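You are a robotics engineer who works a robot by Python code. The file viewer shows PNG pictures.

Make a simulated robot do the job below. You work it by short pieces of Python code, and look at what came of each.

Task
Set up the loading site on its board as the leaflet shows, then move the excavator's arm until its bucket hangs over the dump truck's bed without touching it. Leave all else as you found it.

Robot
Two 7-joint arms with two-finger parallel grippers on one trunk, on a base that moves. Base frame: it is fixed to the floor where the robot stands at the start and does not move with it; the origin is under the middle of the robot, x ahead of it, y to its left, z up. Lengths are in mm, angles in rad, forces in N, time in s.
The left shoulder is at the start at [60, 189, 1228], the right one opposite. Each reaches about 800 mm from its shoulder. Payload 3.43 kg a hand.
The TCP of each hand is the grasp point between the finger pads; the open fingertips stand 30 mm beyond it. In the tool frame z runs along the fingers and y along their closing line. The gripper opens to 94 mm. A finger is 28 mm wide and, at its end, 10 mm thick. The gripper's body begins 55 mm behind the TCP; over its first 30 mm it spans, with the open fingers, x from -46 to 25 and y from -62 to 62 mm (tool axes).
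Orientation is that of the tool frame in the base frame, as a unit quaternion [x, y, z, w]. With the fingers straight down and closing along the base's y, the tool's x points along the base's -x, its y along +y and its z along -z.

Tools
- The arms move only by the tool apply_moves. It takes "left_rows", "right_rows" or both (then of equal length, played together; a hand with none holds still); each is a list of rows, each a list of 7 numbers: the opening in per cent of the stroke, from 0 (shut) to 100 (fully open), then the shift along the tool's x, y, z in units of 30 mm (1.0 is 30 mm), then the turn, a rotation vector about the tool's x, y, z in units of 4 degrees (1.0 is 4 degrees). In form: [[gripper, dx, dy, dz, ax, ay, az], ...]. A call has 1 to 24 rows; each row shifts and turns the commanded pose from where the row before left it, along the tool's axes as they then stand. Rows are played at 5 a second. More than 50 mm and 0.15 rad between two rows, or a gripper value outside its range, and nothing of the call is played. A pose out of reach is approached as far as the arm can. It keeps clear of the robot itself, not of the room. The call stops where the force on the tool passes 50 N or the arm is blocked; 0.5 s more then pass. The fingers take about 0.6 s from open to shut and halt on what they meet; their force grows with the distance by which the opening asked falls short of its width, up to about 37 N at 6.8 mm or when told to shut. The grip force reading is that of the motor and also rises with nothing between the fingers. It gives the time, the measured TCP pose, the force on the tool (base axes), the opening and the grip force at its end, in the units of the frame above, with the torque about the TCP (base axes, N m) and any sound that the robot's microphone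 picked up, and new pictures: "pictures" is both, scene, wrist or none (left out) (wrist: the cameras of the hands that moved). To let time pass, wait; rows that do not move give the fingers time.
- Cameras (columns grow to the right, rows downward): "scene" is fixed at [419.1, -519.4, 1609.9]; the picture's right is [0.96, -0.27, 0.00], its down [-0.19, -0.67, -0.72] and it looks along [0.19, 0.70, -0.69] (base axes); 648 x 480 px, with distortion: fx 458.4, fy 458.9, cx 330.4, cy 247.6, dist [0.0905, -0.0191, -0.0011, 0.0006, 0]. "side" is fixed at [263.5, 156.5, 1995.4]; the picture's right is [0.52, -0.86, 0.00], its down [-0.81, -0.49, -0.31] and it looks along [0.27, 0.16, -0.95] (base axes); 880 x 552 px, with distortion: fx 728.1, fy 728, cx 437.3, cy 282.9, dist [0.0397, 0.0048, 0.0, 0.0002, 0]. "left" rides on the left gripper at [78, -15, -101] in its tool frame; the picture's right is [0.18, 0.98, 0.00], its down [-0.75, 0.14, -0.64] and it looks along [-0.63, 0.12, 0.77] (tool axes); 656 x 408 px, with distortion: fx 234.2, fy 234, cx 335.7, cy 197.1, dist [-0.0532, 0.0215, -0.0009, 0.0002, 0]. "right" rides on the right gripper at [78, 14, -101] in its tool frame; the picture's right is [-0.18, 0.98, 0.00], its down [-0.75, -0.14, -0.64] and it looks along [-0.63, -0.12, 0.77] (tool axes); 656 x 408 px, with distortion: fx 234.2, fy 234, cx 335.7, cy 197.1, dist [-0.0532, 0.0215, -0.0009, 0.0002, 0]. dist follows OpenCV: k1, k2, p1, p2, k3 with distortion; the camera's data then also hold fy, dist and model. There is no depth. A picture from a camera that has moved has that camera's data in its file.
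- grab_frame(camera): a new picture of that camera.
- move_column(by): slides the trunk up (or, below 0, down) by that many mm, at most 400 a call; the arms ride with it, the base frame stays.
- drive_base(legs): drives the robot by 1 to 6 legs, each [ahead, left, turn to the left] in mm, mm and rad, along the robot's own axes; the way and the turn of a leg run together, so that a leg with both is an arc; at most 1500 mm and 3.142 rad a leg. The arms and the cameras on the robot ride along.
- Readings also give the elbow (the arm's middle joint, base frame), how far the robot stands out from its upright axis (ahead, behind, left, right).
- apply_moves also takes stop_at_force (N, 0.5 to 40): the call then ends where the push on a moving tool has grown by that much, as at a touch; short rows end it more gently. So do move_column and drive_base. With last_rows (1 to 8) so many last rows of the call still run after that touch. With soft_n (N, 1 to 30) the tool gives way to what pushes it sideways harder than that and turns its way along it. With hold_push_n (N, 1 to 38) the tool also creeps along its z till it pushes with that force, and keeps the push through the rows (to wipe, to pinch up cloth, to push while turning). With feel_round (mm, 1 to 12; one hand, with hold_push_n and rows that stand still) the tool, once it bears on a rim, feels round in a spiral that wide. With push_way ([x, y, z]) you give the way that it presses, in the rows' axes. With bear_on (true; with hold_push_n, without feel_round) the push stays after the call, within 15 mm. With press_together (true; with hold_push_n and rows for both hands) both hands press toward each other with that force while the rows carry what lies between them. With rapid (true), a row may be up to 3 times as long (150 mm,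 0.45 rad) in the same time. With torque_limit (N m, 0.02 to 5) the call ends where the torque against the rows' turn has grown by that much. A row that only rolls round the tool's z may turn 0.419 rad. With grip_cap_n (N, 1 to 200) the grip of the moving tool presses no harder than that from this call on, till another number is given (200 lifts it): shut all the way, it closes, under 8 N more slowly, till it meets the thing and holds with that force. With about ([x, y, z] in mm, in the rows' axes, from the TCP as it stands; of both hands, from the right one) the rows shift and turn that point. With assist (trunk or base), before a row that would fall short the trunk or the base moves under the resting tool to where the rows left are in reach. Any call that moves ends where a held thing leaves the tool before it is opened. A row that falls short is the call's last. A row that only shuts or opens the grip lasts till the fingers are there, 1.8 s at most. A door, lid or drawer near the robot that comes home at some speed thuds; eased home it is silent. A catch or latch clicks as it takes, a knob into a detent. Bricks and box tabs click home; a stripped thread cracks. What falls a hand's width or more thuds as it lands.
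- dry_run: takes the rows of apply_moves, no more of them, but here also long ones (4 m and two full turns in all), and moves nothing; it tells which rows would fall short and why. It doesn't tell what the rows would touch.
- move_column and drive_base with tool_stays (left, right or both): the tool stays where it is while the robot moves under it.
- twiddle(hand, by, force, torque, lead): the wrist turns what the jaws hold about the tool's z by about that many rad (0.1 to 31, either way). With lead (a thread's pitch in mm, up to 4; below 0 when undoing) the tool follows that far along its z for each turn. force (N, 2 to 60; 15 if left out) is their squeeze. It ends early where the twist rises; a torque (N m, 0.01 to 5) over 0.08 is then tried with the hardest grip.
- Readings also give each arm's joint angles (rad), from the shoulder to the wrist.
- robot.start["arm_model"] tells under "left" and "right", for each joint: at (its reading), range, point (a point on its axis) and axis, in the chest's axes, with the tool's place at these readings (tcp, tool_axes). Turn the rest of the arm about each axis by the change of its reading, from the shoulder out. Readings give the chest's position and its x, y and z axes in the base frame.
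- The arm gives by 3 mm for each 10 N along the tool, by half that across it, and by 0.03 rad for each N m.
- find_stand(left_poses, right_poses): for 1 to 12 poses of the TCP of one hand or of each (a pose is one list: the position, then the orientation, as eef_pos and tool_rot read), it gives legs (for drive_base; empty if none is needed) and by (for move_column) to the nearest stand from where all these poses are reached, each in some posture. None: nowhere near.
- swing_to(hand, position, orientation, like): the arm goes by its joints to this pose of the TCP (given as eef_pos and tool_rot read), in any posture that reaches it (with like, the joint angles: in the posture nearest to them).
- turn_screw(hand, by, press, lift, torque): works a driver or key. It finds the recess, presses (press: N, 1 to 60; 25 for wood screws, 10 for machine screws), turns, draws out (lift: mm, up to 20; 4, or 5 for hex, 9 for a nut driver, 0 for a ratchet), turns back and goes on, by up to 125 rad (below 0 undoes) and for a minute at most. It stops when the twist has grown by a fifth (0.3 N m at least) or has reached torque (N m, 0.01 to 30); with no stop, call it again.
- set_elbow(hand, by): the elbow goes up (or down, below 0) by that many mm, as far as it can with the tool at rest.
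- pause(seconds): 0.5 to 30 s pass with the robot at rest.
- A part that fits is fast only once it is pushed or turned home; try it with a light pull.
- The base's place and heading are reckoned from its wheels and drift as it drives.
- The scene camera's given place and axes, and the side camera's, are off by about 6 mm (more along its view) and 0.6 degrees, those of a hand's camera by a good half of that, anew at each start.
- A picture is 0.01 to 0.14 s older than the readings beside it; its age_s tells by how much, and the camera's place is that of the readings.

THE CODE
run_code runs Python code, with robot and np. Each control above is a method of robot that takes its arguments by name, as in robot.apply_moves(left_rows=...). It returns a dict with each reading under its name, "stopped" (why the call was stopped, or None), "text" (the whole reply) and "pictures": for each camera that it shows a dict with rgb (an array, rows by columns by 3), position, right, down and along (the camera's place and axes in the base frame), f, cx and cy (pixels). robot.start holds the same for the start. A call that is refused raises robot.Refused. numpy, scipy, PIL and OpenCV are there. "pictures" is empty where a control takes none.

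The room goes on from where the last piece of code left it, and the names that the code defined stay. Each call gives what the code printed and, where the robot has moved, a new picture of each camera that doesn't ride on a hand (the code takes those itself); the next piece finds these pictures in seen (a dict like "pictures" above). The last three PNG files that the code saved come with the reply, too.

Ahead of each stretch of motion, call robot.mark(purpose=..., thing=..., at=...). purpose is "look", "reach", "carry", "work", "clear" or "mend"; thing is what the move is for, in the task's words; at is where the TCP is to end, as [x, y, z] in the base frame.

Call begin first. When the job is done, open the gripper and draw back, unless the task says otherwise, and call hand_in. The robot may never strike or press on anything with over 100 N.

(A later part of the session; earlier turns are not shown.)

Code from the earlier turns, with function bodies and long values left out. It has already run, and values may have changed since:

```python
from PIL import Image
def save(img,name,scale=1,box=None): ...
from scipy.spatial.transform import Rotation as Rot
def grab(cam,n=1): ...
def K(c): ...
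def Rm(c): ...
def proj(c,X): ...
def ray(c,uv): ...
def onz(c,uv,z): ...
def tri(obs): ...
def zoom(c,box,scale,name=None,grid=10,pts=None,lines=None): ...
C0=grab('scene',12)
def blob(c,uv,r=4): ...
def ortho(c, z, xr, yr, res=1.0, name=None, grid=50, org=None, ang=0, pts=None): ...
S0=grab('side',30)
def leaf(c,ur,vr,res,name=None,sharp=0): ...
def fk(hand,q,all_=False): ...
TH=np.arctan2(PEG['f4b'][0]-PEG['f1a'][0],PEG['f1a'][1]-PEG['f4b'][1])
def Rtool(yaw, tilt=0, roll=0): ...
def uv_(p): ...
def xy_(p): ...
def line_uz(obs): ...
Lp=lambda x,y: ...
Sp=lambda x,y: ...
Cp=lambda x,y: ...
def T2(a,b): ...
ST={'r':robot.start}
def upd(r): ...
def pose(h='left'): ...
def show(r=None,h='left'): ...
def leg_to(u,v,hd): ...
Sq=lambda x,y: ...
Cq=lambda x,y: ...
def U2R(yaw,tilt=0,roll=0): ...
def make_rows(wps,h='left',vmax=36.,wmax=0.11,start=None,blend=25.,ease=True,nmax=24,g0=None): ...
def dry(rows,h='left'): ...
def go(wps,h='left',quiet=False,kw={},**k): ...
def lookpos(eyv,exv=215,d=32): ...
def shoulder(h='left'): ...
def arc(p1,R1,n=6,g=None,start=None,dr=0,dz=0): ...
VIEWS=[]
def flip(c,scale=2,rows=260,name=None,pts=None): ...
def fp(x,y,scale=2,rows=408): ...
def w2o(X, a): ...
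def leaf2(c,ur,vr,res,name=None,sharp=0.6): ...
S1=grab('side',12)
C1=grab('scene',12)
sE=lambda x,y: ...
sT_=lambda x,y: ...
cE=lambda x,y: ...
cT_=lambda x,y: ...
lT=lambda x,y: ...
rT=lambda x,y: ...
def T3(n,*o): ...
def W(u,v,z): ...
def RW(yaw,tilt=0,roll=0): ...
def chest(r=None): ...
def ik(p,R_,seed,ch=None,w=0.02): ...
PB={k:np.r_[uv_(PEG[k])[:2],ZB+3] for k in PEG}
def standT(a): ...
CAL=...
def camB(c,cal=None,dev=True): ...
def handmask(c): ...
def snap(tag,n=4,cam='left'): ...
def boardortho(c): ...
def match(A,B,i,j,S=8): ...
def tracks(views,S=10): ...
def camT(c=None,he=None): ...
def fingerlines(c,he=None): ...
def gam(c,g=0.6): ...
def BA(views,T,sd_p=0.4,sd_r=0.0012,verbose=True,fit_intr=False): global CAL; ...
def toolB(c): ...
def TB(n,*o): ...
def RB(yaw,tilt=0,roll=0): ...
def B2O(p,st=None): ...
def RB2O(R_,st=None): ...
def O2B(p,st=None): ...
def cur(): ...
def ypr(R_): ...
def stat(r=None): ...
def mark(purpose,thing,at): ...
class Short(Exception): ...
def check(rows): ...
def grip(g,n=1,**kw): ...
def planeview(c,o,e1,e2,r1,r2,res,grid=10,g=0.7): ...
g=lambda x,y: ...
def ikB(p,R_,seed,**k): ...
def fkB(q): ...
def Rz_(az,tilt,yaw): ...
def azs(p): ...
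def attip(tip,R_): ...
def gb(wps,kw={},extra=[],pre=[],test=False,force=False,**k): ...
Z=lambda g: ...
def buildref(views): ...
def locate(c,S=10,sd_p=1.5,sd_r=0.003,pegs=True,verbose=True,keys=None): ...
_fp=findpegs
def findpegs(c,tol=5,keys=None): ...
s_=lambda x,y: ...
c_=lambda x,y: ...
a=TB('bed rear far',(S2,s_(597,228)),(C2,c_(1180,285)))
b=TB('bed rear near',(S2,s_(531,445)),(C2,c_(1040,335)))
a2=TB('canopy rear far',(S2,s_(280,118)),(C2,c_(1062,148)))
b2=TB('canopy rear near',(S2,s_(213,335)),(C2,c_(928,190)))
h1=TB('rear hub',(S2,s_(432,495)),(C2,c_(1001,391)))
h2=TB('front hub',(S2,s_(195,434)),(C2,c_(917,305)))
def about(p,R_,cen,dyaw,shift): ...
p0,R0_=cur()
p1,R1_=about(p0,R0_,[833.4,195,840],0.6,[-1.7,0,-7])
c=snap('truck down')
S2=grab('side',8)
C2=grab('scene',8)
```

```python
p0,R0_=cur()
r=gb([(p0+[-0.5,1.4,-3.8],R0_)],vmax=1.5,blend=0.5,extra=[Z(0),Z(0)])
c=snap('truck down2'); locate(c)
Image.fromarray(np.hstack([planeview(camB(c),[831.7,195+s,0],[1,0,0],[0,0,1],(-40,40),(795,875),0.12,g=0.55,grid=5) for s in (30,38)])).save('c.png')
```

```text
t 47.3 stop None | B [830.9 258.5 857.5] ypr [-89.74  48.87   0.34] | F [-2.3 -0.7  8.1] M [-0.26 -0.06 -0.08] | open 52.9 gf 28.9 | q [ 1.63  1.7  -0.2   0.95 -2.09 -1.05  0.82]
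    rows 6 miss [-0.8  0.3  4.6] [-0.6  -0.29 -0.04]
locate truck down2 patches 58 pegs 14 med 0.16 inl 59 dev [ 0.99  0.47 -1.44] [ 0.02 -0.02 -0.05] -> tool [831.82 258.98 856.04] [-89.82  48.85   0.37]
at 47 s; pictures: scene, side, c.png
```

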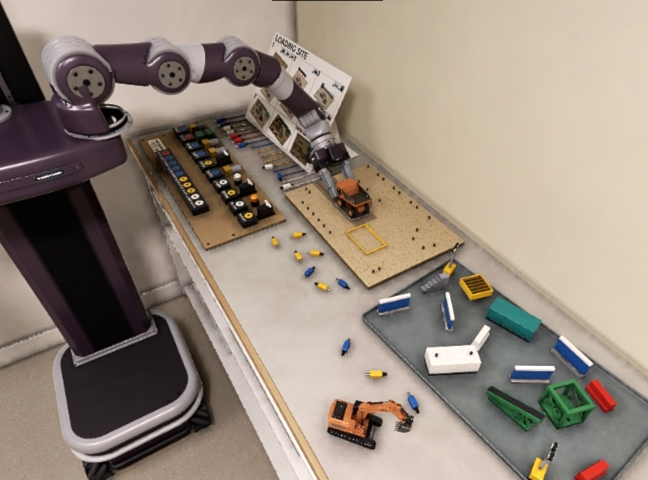

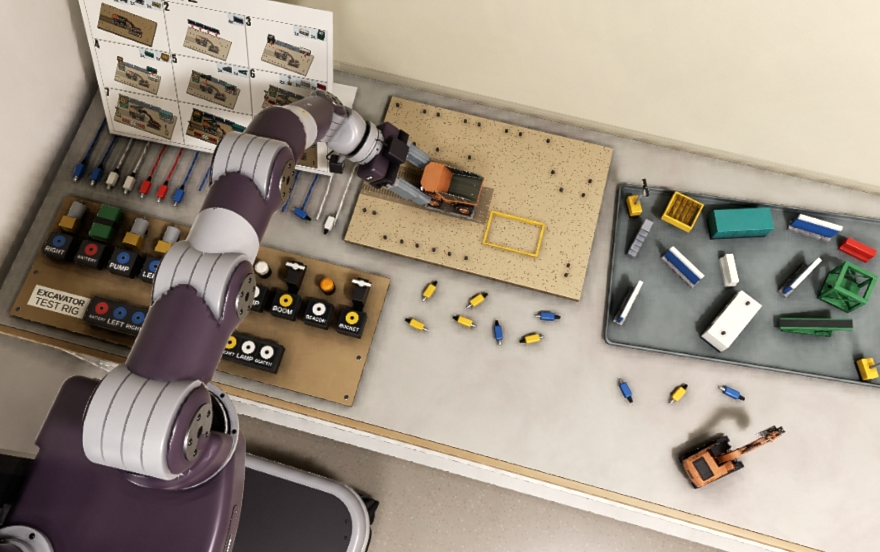

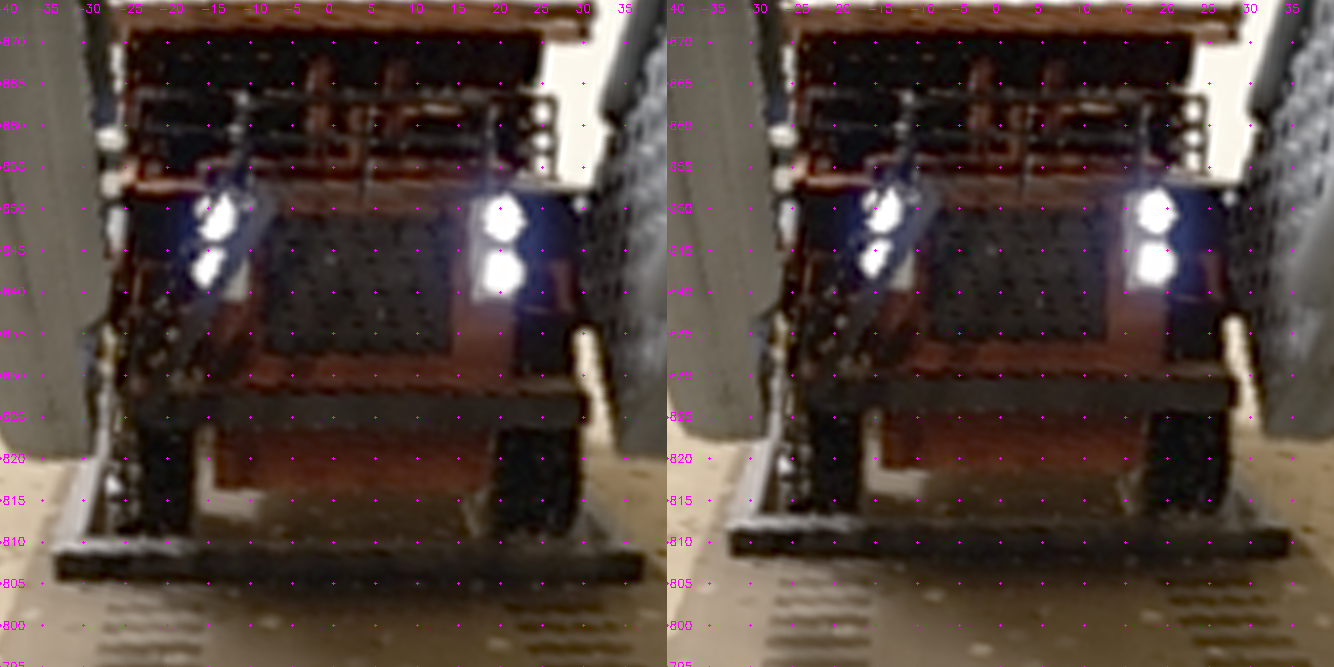

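```python
def steps(ds,g=None,rots=None,**kw):
    """rows from shifts given in the board frame (and small turns, degrees, about the board axes)"""
    p0,R_=cur(); rows=[]; g=ST['gleft'] if g is None else g
    for i,d in enumerate(ds):
        w=np.zeros(3) if rots is None else np.asarray(rots[i],float)
        gi=g[i] if isinstance(g,(list,tuple)) else g
        rows.append([float(gi)]+[float(x) for x in R_.inv().apply(np.asarray(d,float))/30]+[float(x) for x in R_.inv().apply(w)/4]); R_=Rot.from_rotvec(np.radians(w))*R_
    t=check(rows)
    if 'every row is in reach' not in t: raise Short(t)
    r=upd(robot.apply_moves(left_rows=rows,**kw)); ST['gleft']=rows[-1][0]; stat(r); return r
r=steps([[0,0,3],[-1.5,-0.7,0],[0,0,-1.5],[0,0,-1.5],[0,0,-1],[0,0,0],[0,0,0]])
c=snap('truck down3'); locate(c)
Image.fromarray(np.hstack([planeview(camB(c),[831.7,195+s,0],[1,0,0],[0,0,1],(-40,40),(795,875),0.12,g=0.55,grid=5) for s in (30,38)])).save('c.png')
```

```text
t 48.8 stop None | B [830.8 258.9 857.4] ypr [-89.56  48.92   0.38] | F [1.7 0.2 8.7] M [-0.33 -0.14  0.05] | open 52.9 gf 29.0 | q [ 1.63  1.69 -0.2   0.96 -2.09 -1.05  0.81]
locate truck down3 patches 60 pegs 13 med 0.15 inl 64 dev [ 0.85 -0.58 -1.65] [-0.05 -0.1  -0.06] -> tool [831.49 258.28 855.93] [-89.73  48.97   0.53]
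at 49 s; pictures: scene, side, c.png
```

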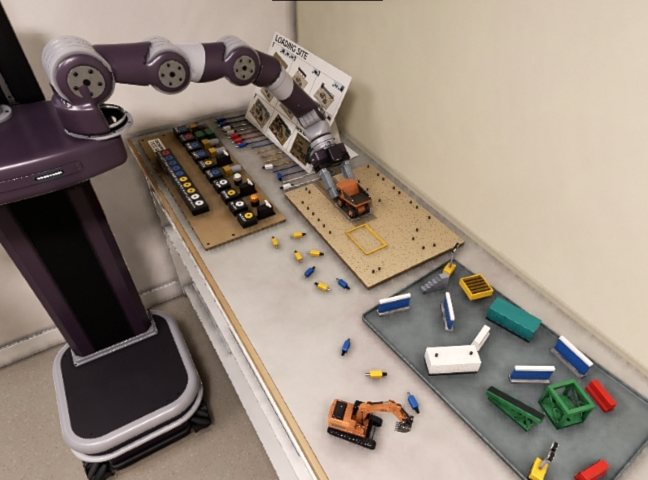

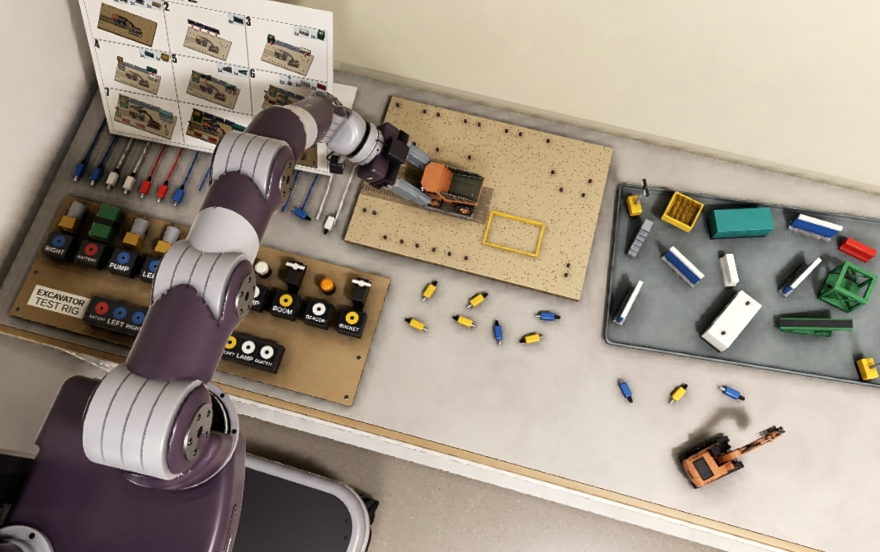

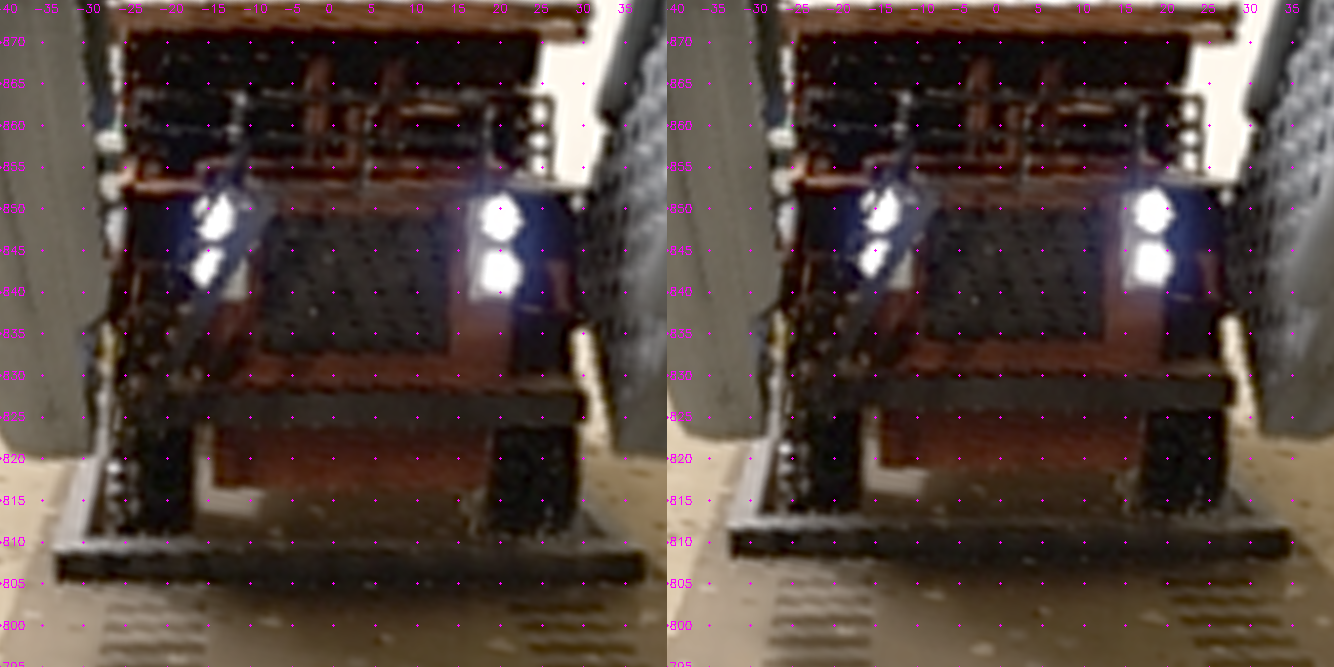

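```python
S2=grab('side',8); C2=grab('scene',8); S2['fixed']='side'; C2['fixed']='scene'
def bright(c,uv,r=4):
    d=dict(c); d['f32']=255-np.repeat(c['f32'][...,:1],3,2); return blob(d,uv,r)
for n,(Sx,Cx),pp_ in (('table',(S1,C1),[(sT_(1373,412),cT_(1199,532)),(sT_(1132,374),cT_(1081,384))]),('now',(S2,C2),[(s_(436,525),c_(1003,426)),(s_(200,464),c_(917,341))])):
    for a,b in pp_: TB(n,(Sx,a),(Cx,b))
ims=[planeview(camB(VIEWS[i]),[706,0,0],[0,-1,0],[0,0,1],(-20,70),(785,825),0.07,g=0.7,grid=5) for i in (6,11)]
Image.fromarray(np.vstack(ims)).save('a.png'); print([v['tag'] for v in VIEWS])
Image.fromarray(np.hstack([zoom(gam(S2),(415,180,490,230),10,grid=10),zoom(gam(C2),(325,180,385,230),10,grid=10)])).save('b.png')
zoom(gam(c,0.45),(280,90,400,160),11,'c.png',grid=10,lines=[proj(camB(c),np.array([[831.7+a*29.2,195+b*40,z] for a,b in ((1,1),(1,-1),(-1,-1),(-1,1),(1,1))])) for z in (810,814)]);
```

```text
table [483.3 -78.5 809.4] 0.14
table [477.4 -23.2 811.1] 0.28
now [805.7 166.7 825.4] 0.05
now [806.  220.5 825.3] 0.2
['over board', 'leaf1', 'leaf2', 'leaf3', 'to truck 1', 'to truck 2', 'truck pre', 'truck at', 'truck held', 'truck lifted', 'truck back', 'truck regrip', 'truck front', 'truck grip3', 'truck lifted', 'truck hover', 'truck down', 'truck down2', 'truck down3']
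at 49 s; pictures: a.png, b.png, c.png
```

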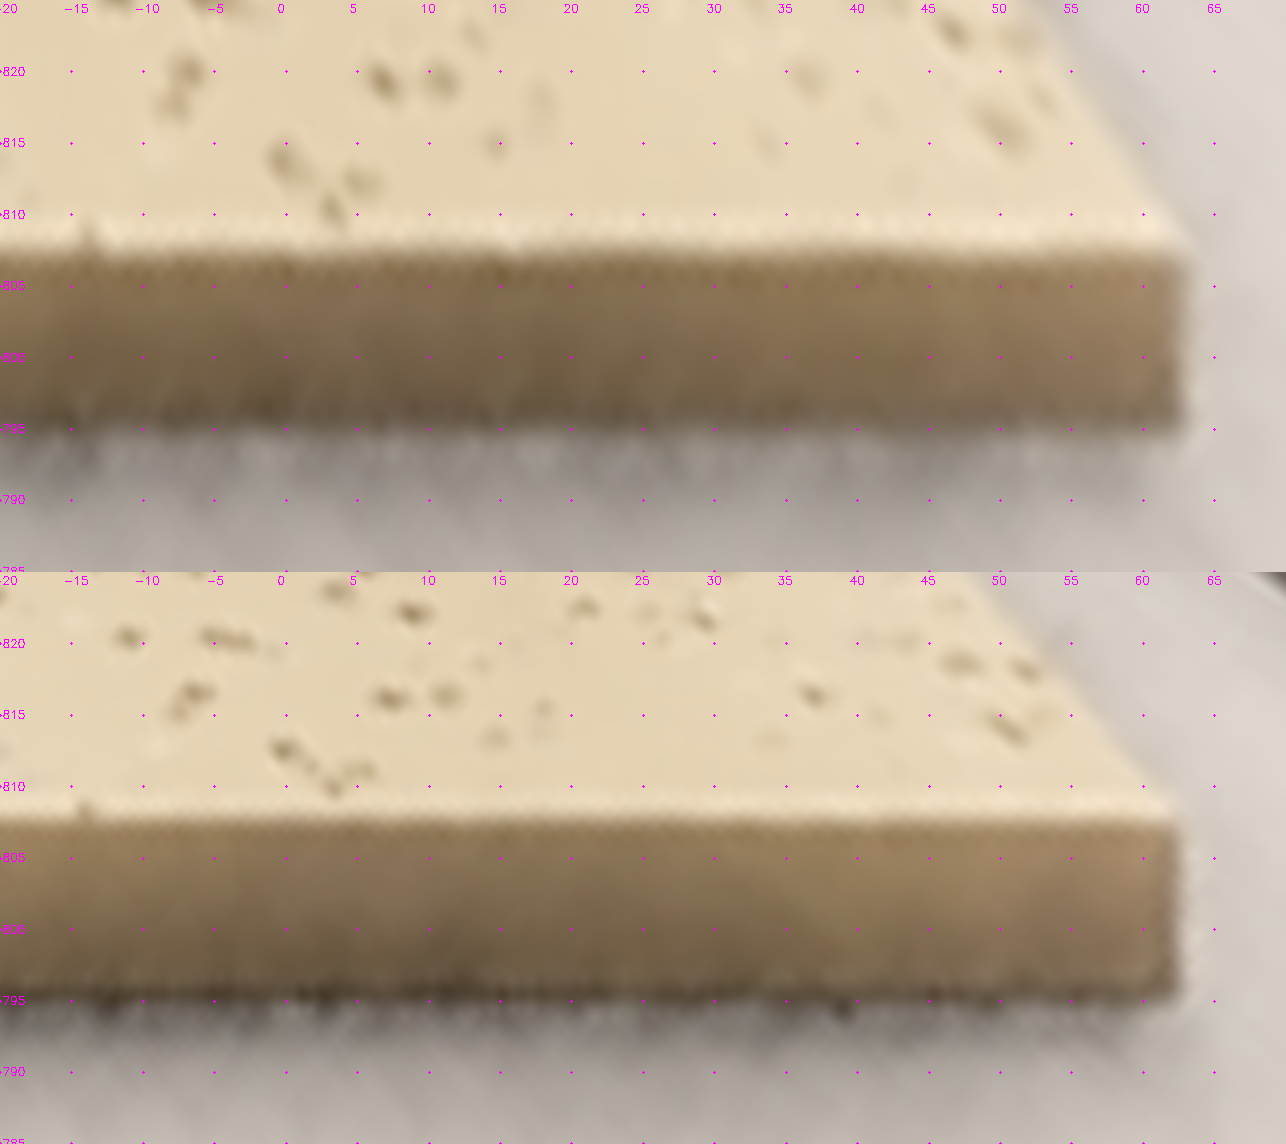

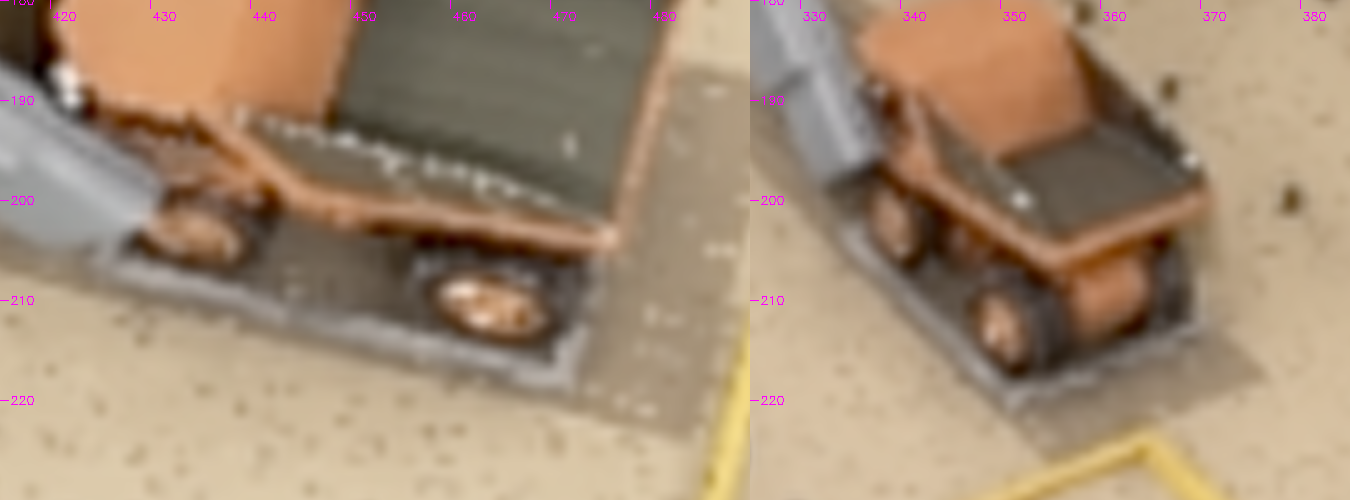

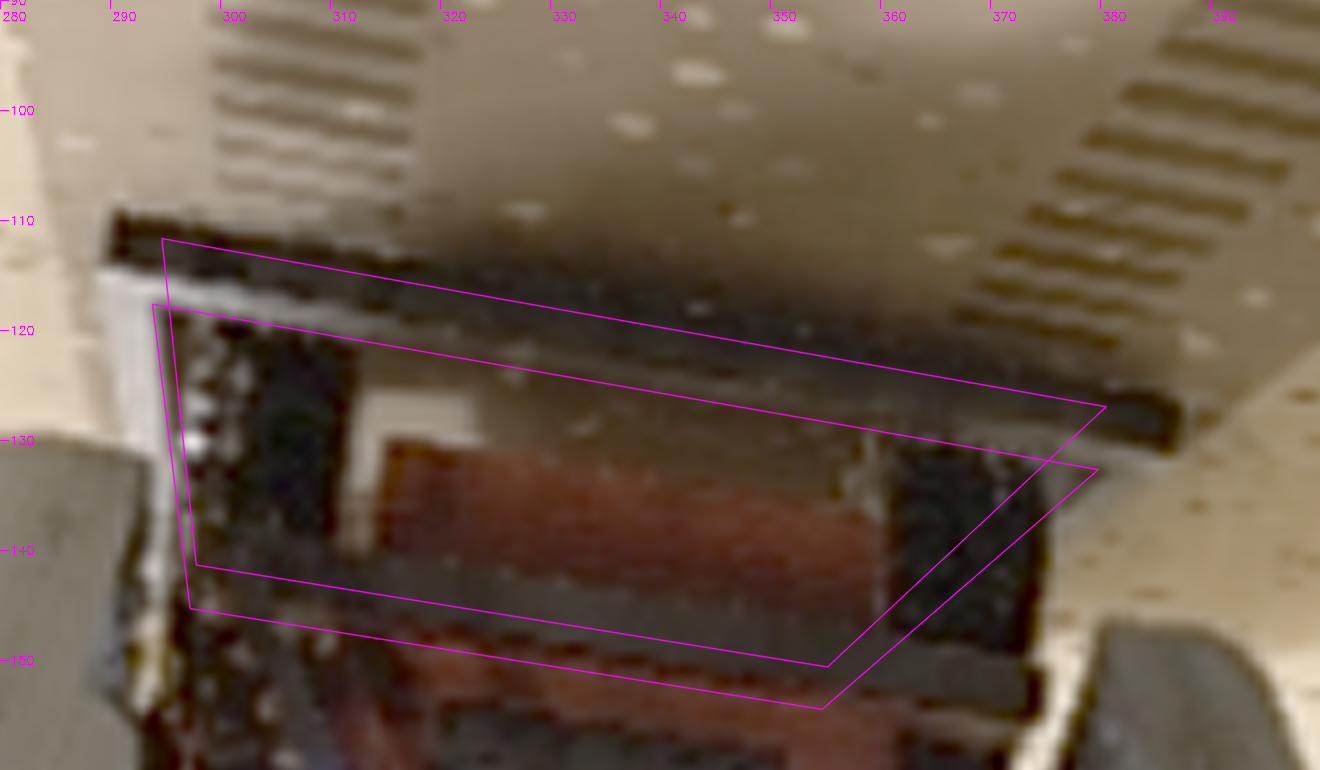

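```python
r=steps([[0,0,3],[0,0,2.5],[0,0,0]])
c=snap('truck down4'); locate(c)
Image.fromarray(np.hstack([planeview(camB(c),[831.7,195+s,0],[1,0,0],[0,0,1],(-40,40),(800,840),0.065,g=0.45,grid=2.5) for s in (27.5,)])).save('c.png')
```

```text
t 49.5 stop None | B [831.3 257.7 857.8] ypr [-89.26  48.31  -0.19] | F [ 0.5  0.7 -0.2] M [ 0.06 -0.06  0.04] | open 52.9 gf 29.0 | q [ 1.63  1.68 -0.2   0.98 -2.09 -1.04  0.82]
locate truck down4 patches 59 pegs 13 med 0.18 inl 61 dev [ 0.09 -0.84 -1.11] [ 0.02 -0.1  -0.03] -> tool [831.37 256.88 856.65] [-8.941e+01  4.829e+01 -3.000e-02]
at 50 s; pictures: scene, side, c.png
```

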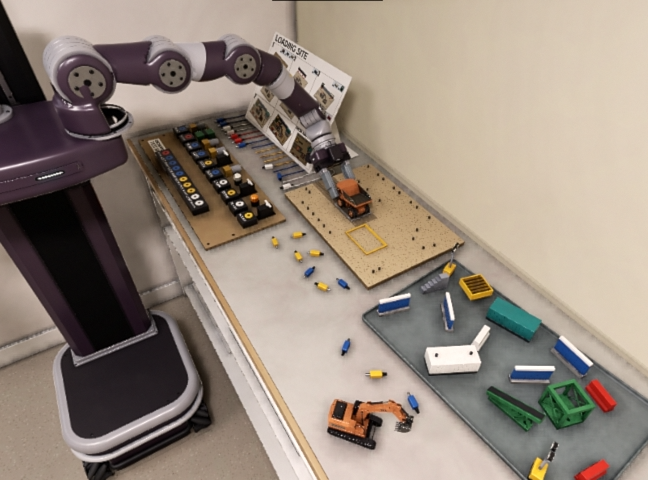

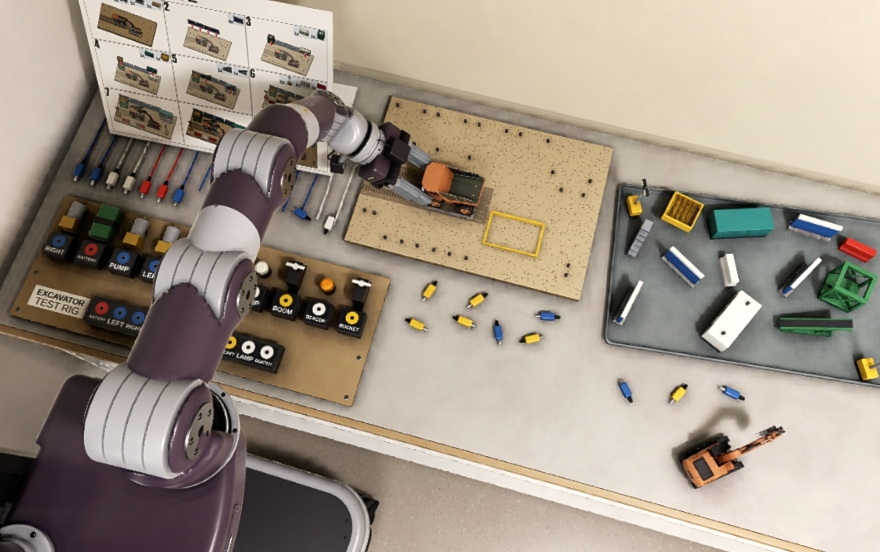

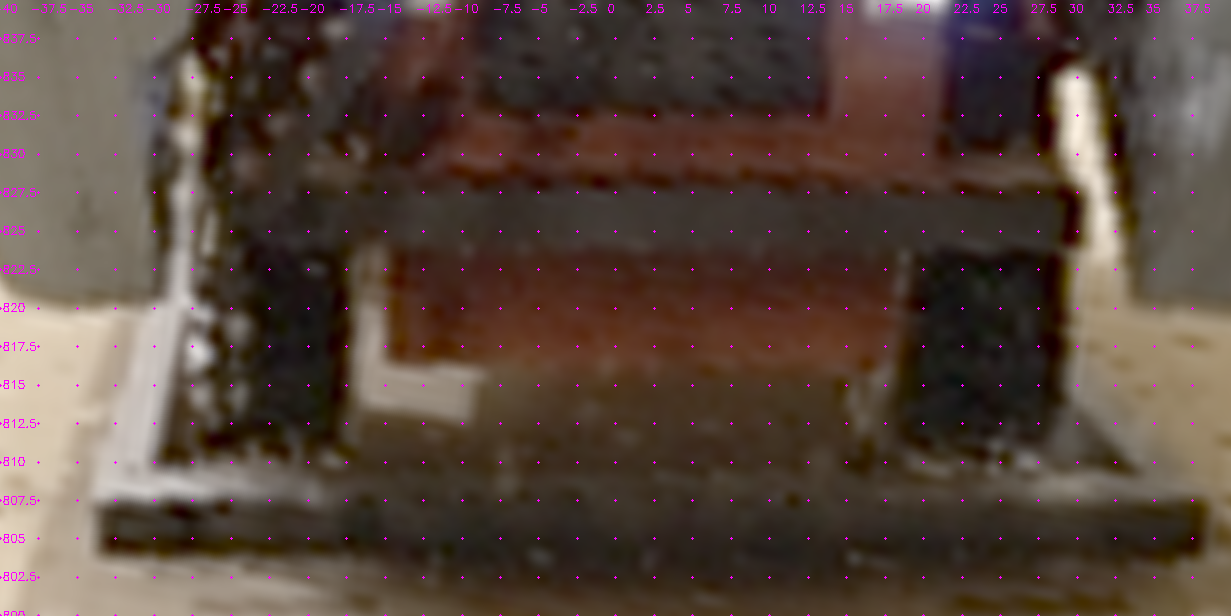

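```python
r=steps([[-0.4,0.6,0],[0,0,-1.3],[0,0,-1.3],[0,0,-1.3],[0,0,0],[0,0,0]])
c=snap('truck down5'); locate(c)
Image.fromarray(np.hstack([planeview(camB(c),[831.7,195+s,0],[1,0,0],[0,0,1],(-40,40),(800,840),0.065,g=0.45,grid=2.5) for s in (27.5,)])).save('c.png')
```

```text
t 50.8 stop None | B [830.9 257.8 856.6] ypr [-89.7   48.81   0.39] | F [-0.5  0.4  6.7] M [-0.24 -0.11  0.03] | open 52.9 gf 29.1 | q [ 1.63  1.69 -0.2   0.97 -2.09 -1.04  0.81]
locate truck down5 patches 58 pegs 13 med 0.17 inl 61 dev [-0.13  0.55 -0.54] [-0.01  0.02 -0.01] -> tool [830.73 258.34 856.08] [-89.68  48.82   0.35]
at 51 s; pictures: scene, side, c.png
```

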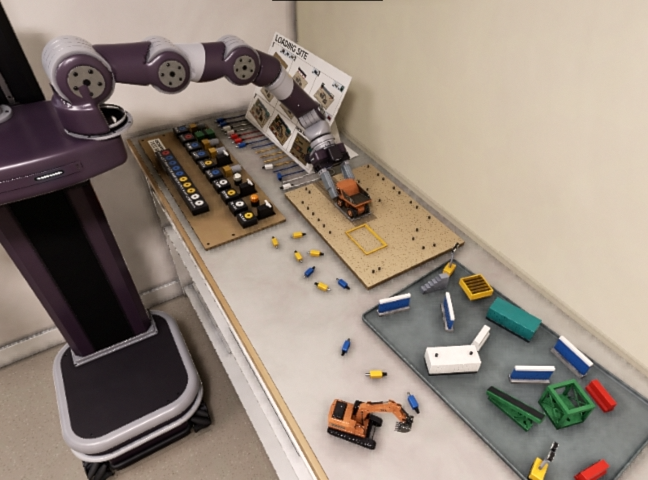

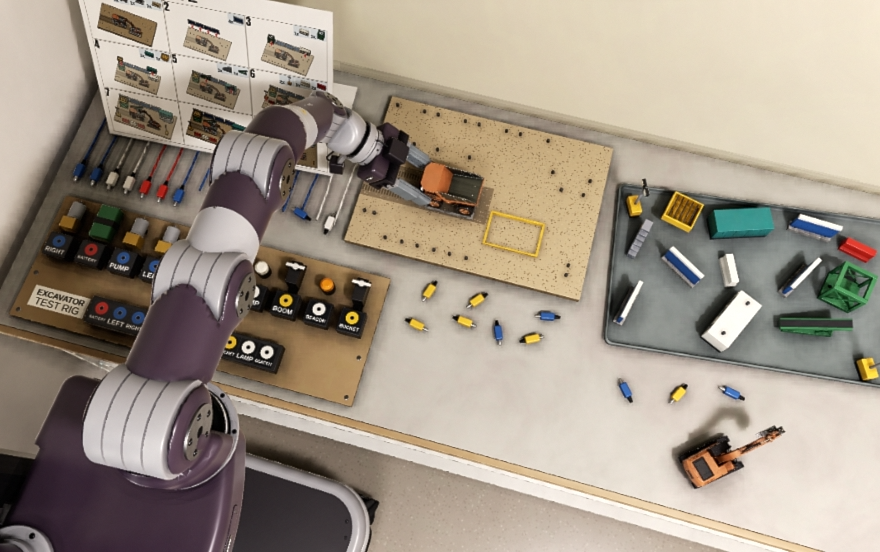

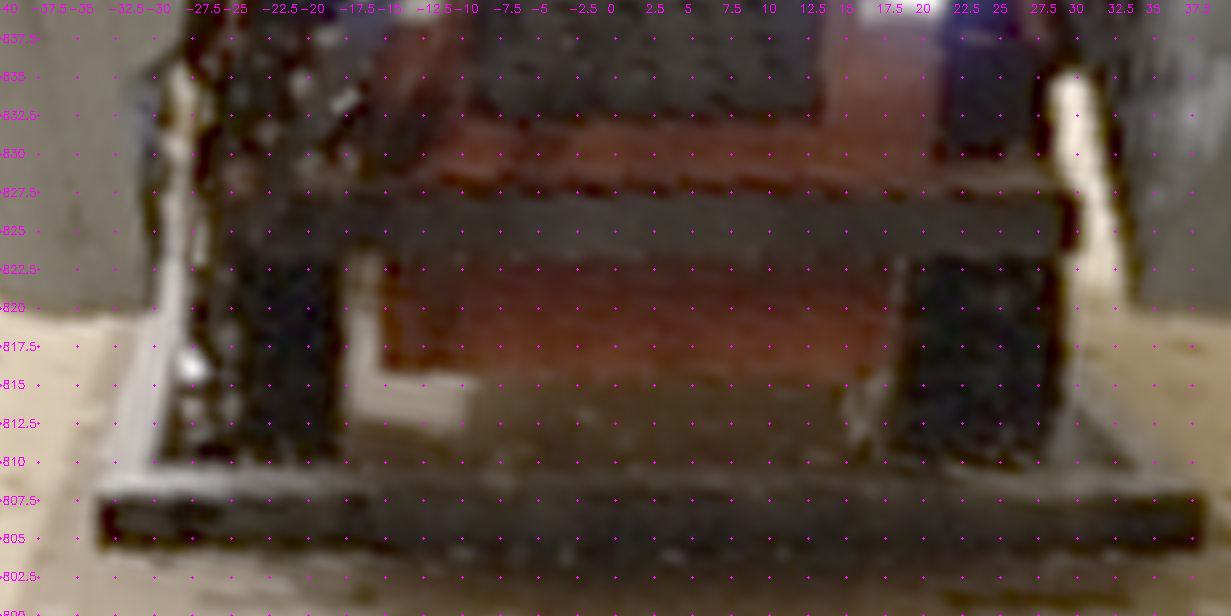

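```python
p0,R0_=cur()
mark('clear','dump truck',p0+R0_.apply([0,0,-45])+[0,0,10])
r=steps([[0,0,2.5],[0,0,0]]+[R0_.apply([0,0,-d])+[0,0,e] for d,e in ((8,0),(16,2),(16,5),(8,4))],g=[0,78,78,78,78,78])
Ec=np.array([496.,-316.5,0]); ea=np.radians(-48.5); ef=np.array([np.cos(ea),np.sin(ea),0])
ims=[planeview(camB(v),Ec,ef,[0,0,1],(-70,130),(785,935),0.3,g=0.8) for v in (VIEWS[12],VIEWS[15],C1,VIEWS[5])]
Image.fromarray(np.vstack([np.hstack(ims[:2]),np.hstack(ims[2:])])).save('a.png')
el=np.array([-ef[1],ef[0],0])
ims=[planeview(camB(v),Ec+[0,0,z],ef,el,(-60,110),(-45,45),0.25,g=0.6) for v,z in ((S1,810),(S1,842),(C1,810),(C1,842))]
Image.fromarray(np.vstack([np.hstack(ims[:2]),np.hstack(ims[2:])])).save('b.png')
```

```text
t 52.6 stop None | B [830.5 293.5 900.3] ypr [-89.45  48.04   0.1 ] | F [-0.4 -0.3 -0.7] M [-0.   -0.01 -0.01] | open 73.8 gf 0.0 | q [ 1.7   1.53 -0.18  1.11 -2.14 -1.07  0.79]
at 53 s; pictures: scene, side, a.png, b.png
```

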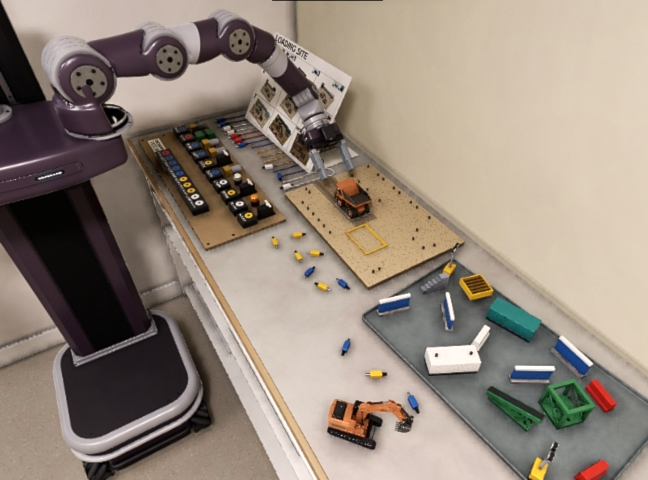

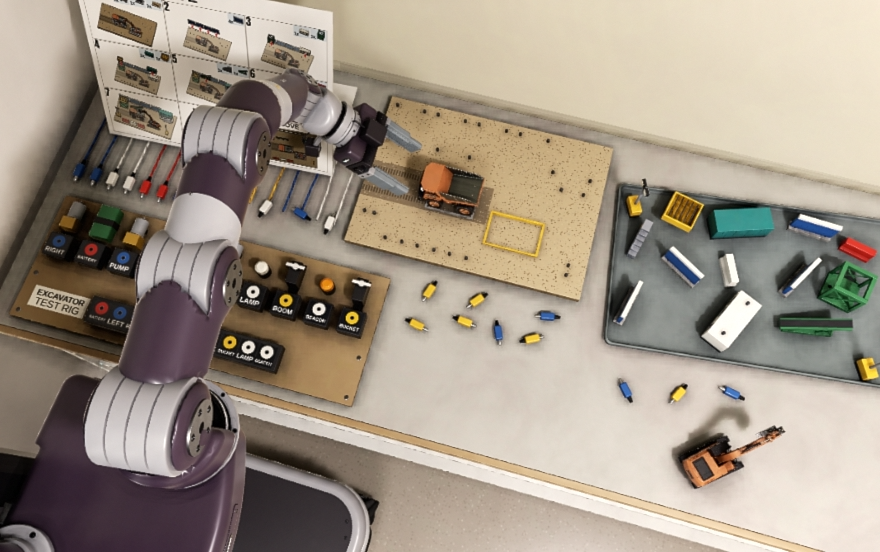

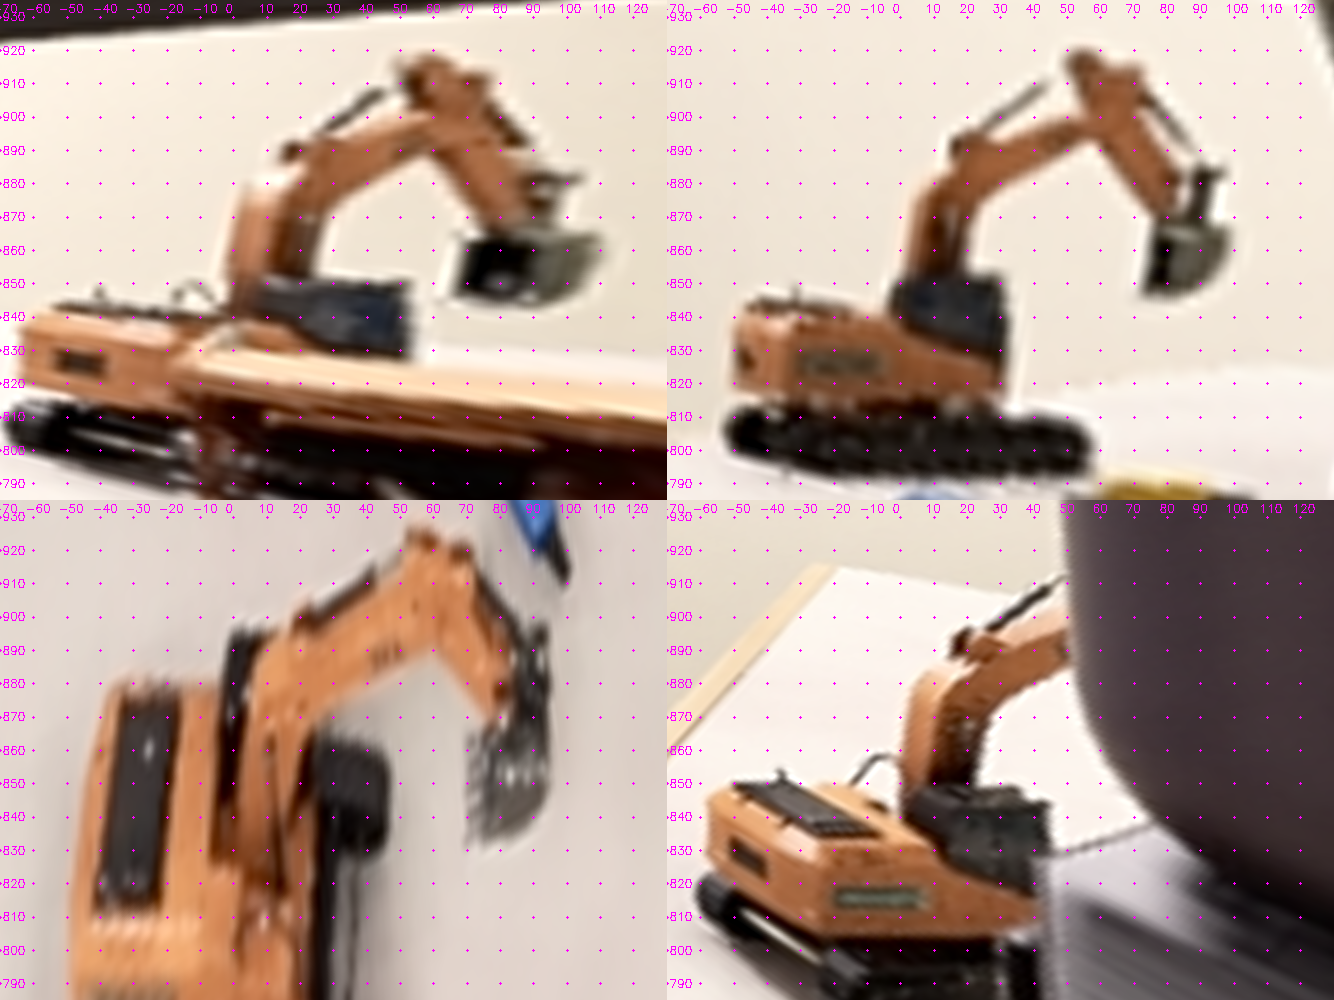

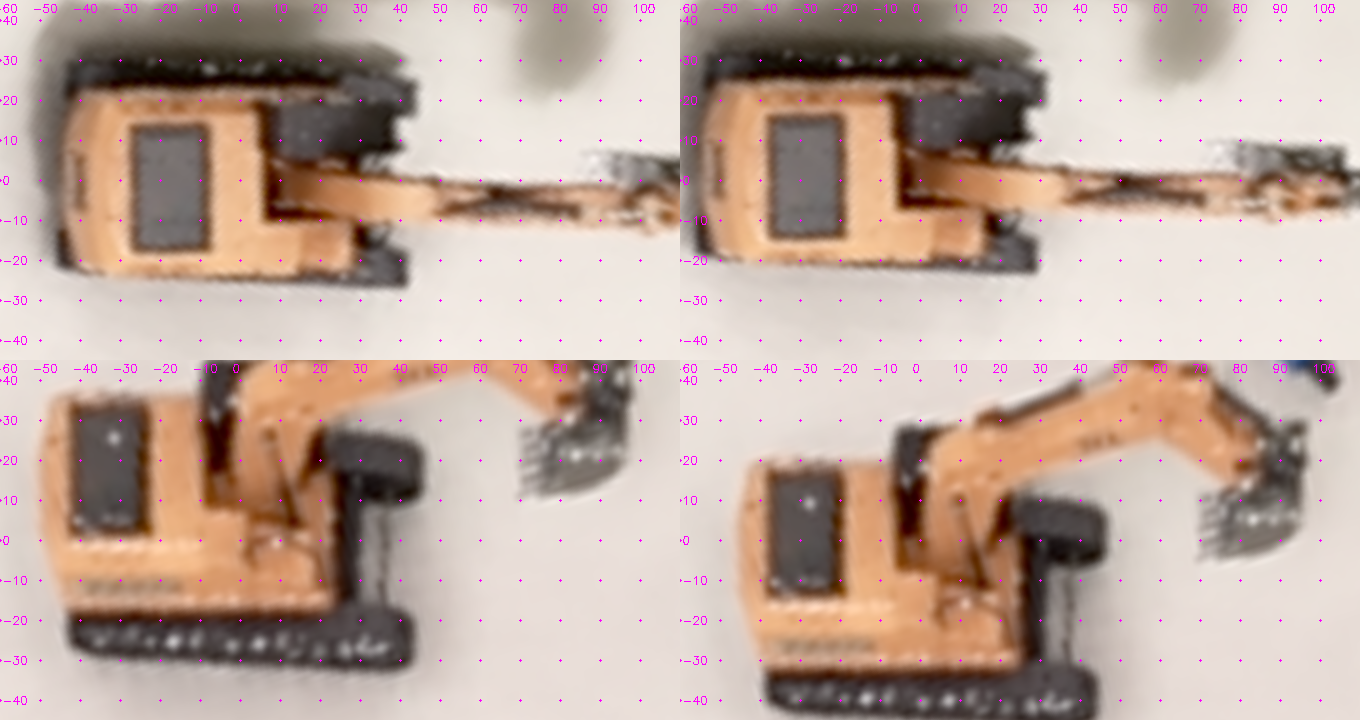

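```python
C2=grab('scene',4); C2['fixed']='scene'; S2=grab('side',4); S2['fixed']='side'
zoom(gam(C2),(0,60,200,240),5,'a.png',grid=20)
cb=camB(C2)
for p in [(122,163),(110,170),(60,186),(5,204),(122,143),(100,128)]:
    d=ray(cb,np.array(p,float)); print(p,[(cb['position']+d*(v-cb['position'][1])/d[1]).round().tolist() for v in (290,320,350)])
cb=camB(S2)
for p in [(245,445),(243,500),(235,540),(75,378),(38,445)]: print(p,onz(cb,np.array(p,float),1050).round())
b=ST['r']['robot x, y, heading']; print('base in B',O2B([b[0],b[1],0]).round(1),np.degrees(b[2]-TH-CAL['st'][1][5]))
cb=camB(S2)
print('base side',[onz(cb,Sq(*p),230).round(1) for p in [(820,405),(1100,492)]],'shelf',[onz(camB(S0),Sp(*p),30).round(1) for p in [(700,301),(1100,412)]],[onz(camB(C0),Cp(*p),30).round(1) for p in [(880,610),(1055,975)]])
print('edge',[onz(camB(S0),Sp(*p),798).round() for p in [(700,250),(1100,354),(1440,444)]],[onz(camB(C0),Cp(*p),798).round() for p in [(690,10),(1000,545),(1245,975)]])
v=VIEWS[6]; print('edge hand',[onz(camB(v),fp(x,y,2.2,260),798).round(1) for x,y in [(917,255),(908,560),(940,255),(937,560)]])
```

```text
(122, 163) [[319.0, 290.0, 1073.0], [321.0, 320.0, 1055.0], [323.0, 350.0, 1038.0]]
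(110, 170) [[293.0, 290.0, 1065.0], [295.0, 320.0, 1047.0], [296.0, 350.0, 1029.0]]
(60, 186) [[200.0, 290.0, 1059.0], [199.0, 320.0, 1040.0], [197.0, 350.0, 1022.0]]
(5, 204) [[107.0, 290.0, 1051.0], [102.0, 320.0, 1033.0], [97.0, 350.0, 1014.0]]
(122, 143) [[332.0, 290.0, 1115.0], [334.0, 320.0, 1099.0], [337.0, 350.0, 1082.0]]
(100, 128) [[304.0, 290.0, 1154.0], [306.0, 320.0, 1140.0], [308.0, 350.0, 1125.0]]
(245, 445) [ 319.  336. 1050.]
(243, 500) [ 256.  315. 1050.]
(235, 540) [ 209.  308. 1050.]
(75, 378) [ 343.  579. 1050.]
(38, 445) [ 252.  587. 1050.]
base in B [126.8 457.4  -4.5] -91.69248312711532
base side [array([327.8, 550.8, 230. ]), array([322.7, 338.6, 230. ])] shelf [array([418.5, 441.1,  30. ]), array([420.7, -55.2,  30. ])] [array([429.9, 360.5,  30. ]), array([426.2, -35.8,  30. ])]
edge [array([404., 309., 798.]), array([410.,   4., 798.]), array([ 414., -244.,  798.])] [array([414., 393., 798.]), array([ 413., -113.,  798.]), array([ 413., -362.,  798.])]
edge hand [array([413.2, -57.4, 798. ]), array([411.5,  64.9, 798. ]), array([402.2, -60.5, 798. ]), array([401.7,  62.1, 798. ])]
at 53 s; pictures: a.png
```

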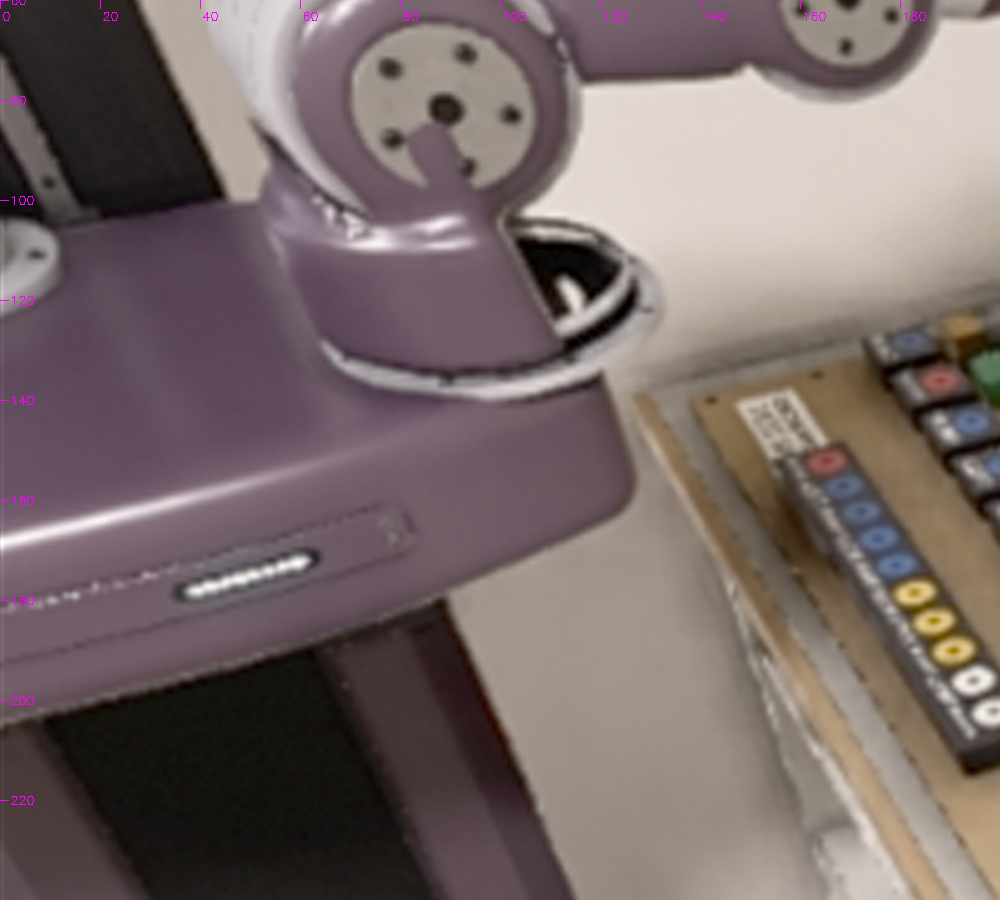

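```python
def simswing(p,R_,seed,n=9):
    qb,e=ikB(p,R_,seed); qa=np.array(ST['r']['left_joint angles']); print('q',qb.round(2),'err',round(e,2))
    for f in np.linspace(0,1,n):
        a,b,pts=fkB(qa+f*(qb-qa)); print('  tip',(a+b.apply([0,0,30])).round(),'cam',(a+b.apply([78,-14,-104])).round(),'wrist',pts[5].round(),ypr(b))
    return qb
def swing(p,R_,q):
    r=upd(robot.swing_to(hand='left',position=[float(x) for x in B2O(p)],orientation=[float(x) for x in RB2O(R_).as_quat()],like=[float(x) for x in q])); stat(r); return r
psw=np.array([366,55,1035.]); Rsw=RB(-51,10)
qsw=simswing(psw,Rsw,[0.2,0.7,0.0,2.1,-0.5,0.35,-0.1])
```

```text
q [ 0.12  0.45  0.14  2.19 -0.43  0.24  1.01] err 0.0
  tip [832. 271. 881.] cam [817. 423. 912.] wrist [ 831.  446. 1037.] [-89.53  48.17  -0.  ]
  tip [837. 169. 913.] cam [810. 319. 942.] wrist [ 820.  345. 1067.] [-85.83  49.03   1.07]
  tip [815.  77. 941.] cam [776. 225. 971.] wrist [ 786.  252. 1096.] [-79.76  48.7   -0.48]
  tip [769.   5. 963.] cam [718. 147. 999.] wrist [ 731.  171. 1124.] [-72.51  46.52  -3.44]
  tip [702. -44. 978.] cam [ 642.   91. 1026.] wrist [ 661.  110. 1151.] [-65.6   42.21  -6.2 ]
  tip [622. -64. 988.] cam [ 554.   61. 1051.] wrist [ 580.   69. 1177.] [-60.03  35.91  -7.53]
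  tip [534. -55. 994.] cam [ 462.   56. 1076.] wrist [ 496.   52. 1199.] [-56.    28.08  -6.94]
  tip [447. -15. 999.] cam [ 373.   77. 1100.] wrist [ 415.   57. 1220.] [-53.18  19.27  -4.4 ]
  tip [ 369.   51. 1005.] cam [ 295.  120. 1124.] wrist [ 344.   83. 1237.] [-51.  10.  -0.]
at 53 s; pictures: none, as the robot has not moved
```

```python
pa=np.array([770,235,950.]); pb=np.array([600,95,990.]); pc=np.array([450,45,1020.]); pd=np.array([375,45,1035.])
w=[(pa,RB(-88,47),76),(pb,Rz_(-68,40,-70),76),(pc,Rz_(azs(pc),24,-62),76),(pd,Rz_(azs(pd),0,-52),76)]
rows,path=gb(w+[(pd+[0,-20,-30],RB(-49,10)),(np.array([720,330,950]),RB(90,10))],test=True,vmax=45,wmax=0.14)
mark('reach','excavator',[479,-297,848])
r=gb(w,vmax=42,wmax=0.12)
```

```text
34 rows: every row is in reach
t 57.7 stop None | B [ 373.2   46.2 1035. ] ypr [-5.192e+01  3.000e-02 -3.200e-01] | F [ 0.1 -0.8 -0.5] M [-0.   -0.   -0.01] | open 72.2 gf 0.1 | q [ 0.21  0.63 -0.12  2.17  0.01  0.45  0.48]
    rows 17 miss [-1.8  1.2  0. ] [-0.22  0.24  0.08]
at 58 s; pictures: scene, side
```

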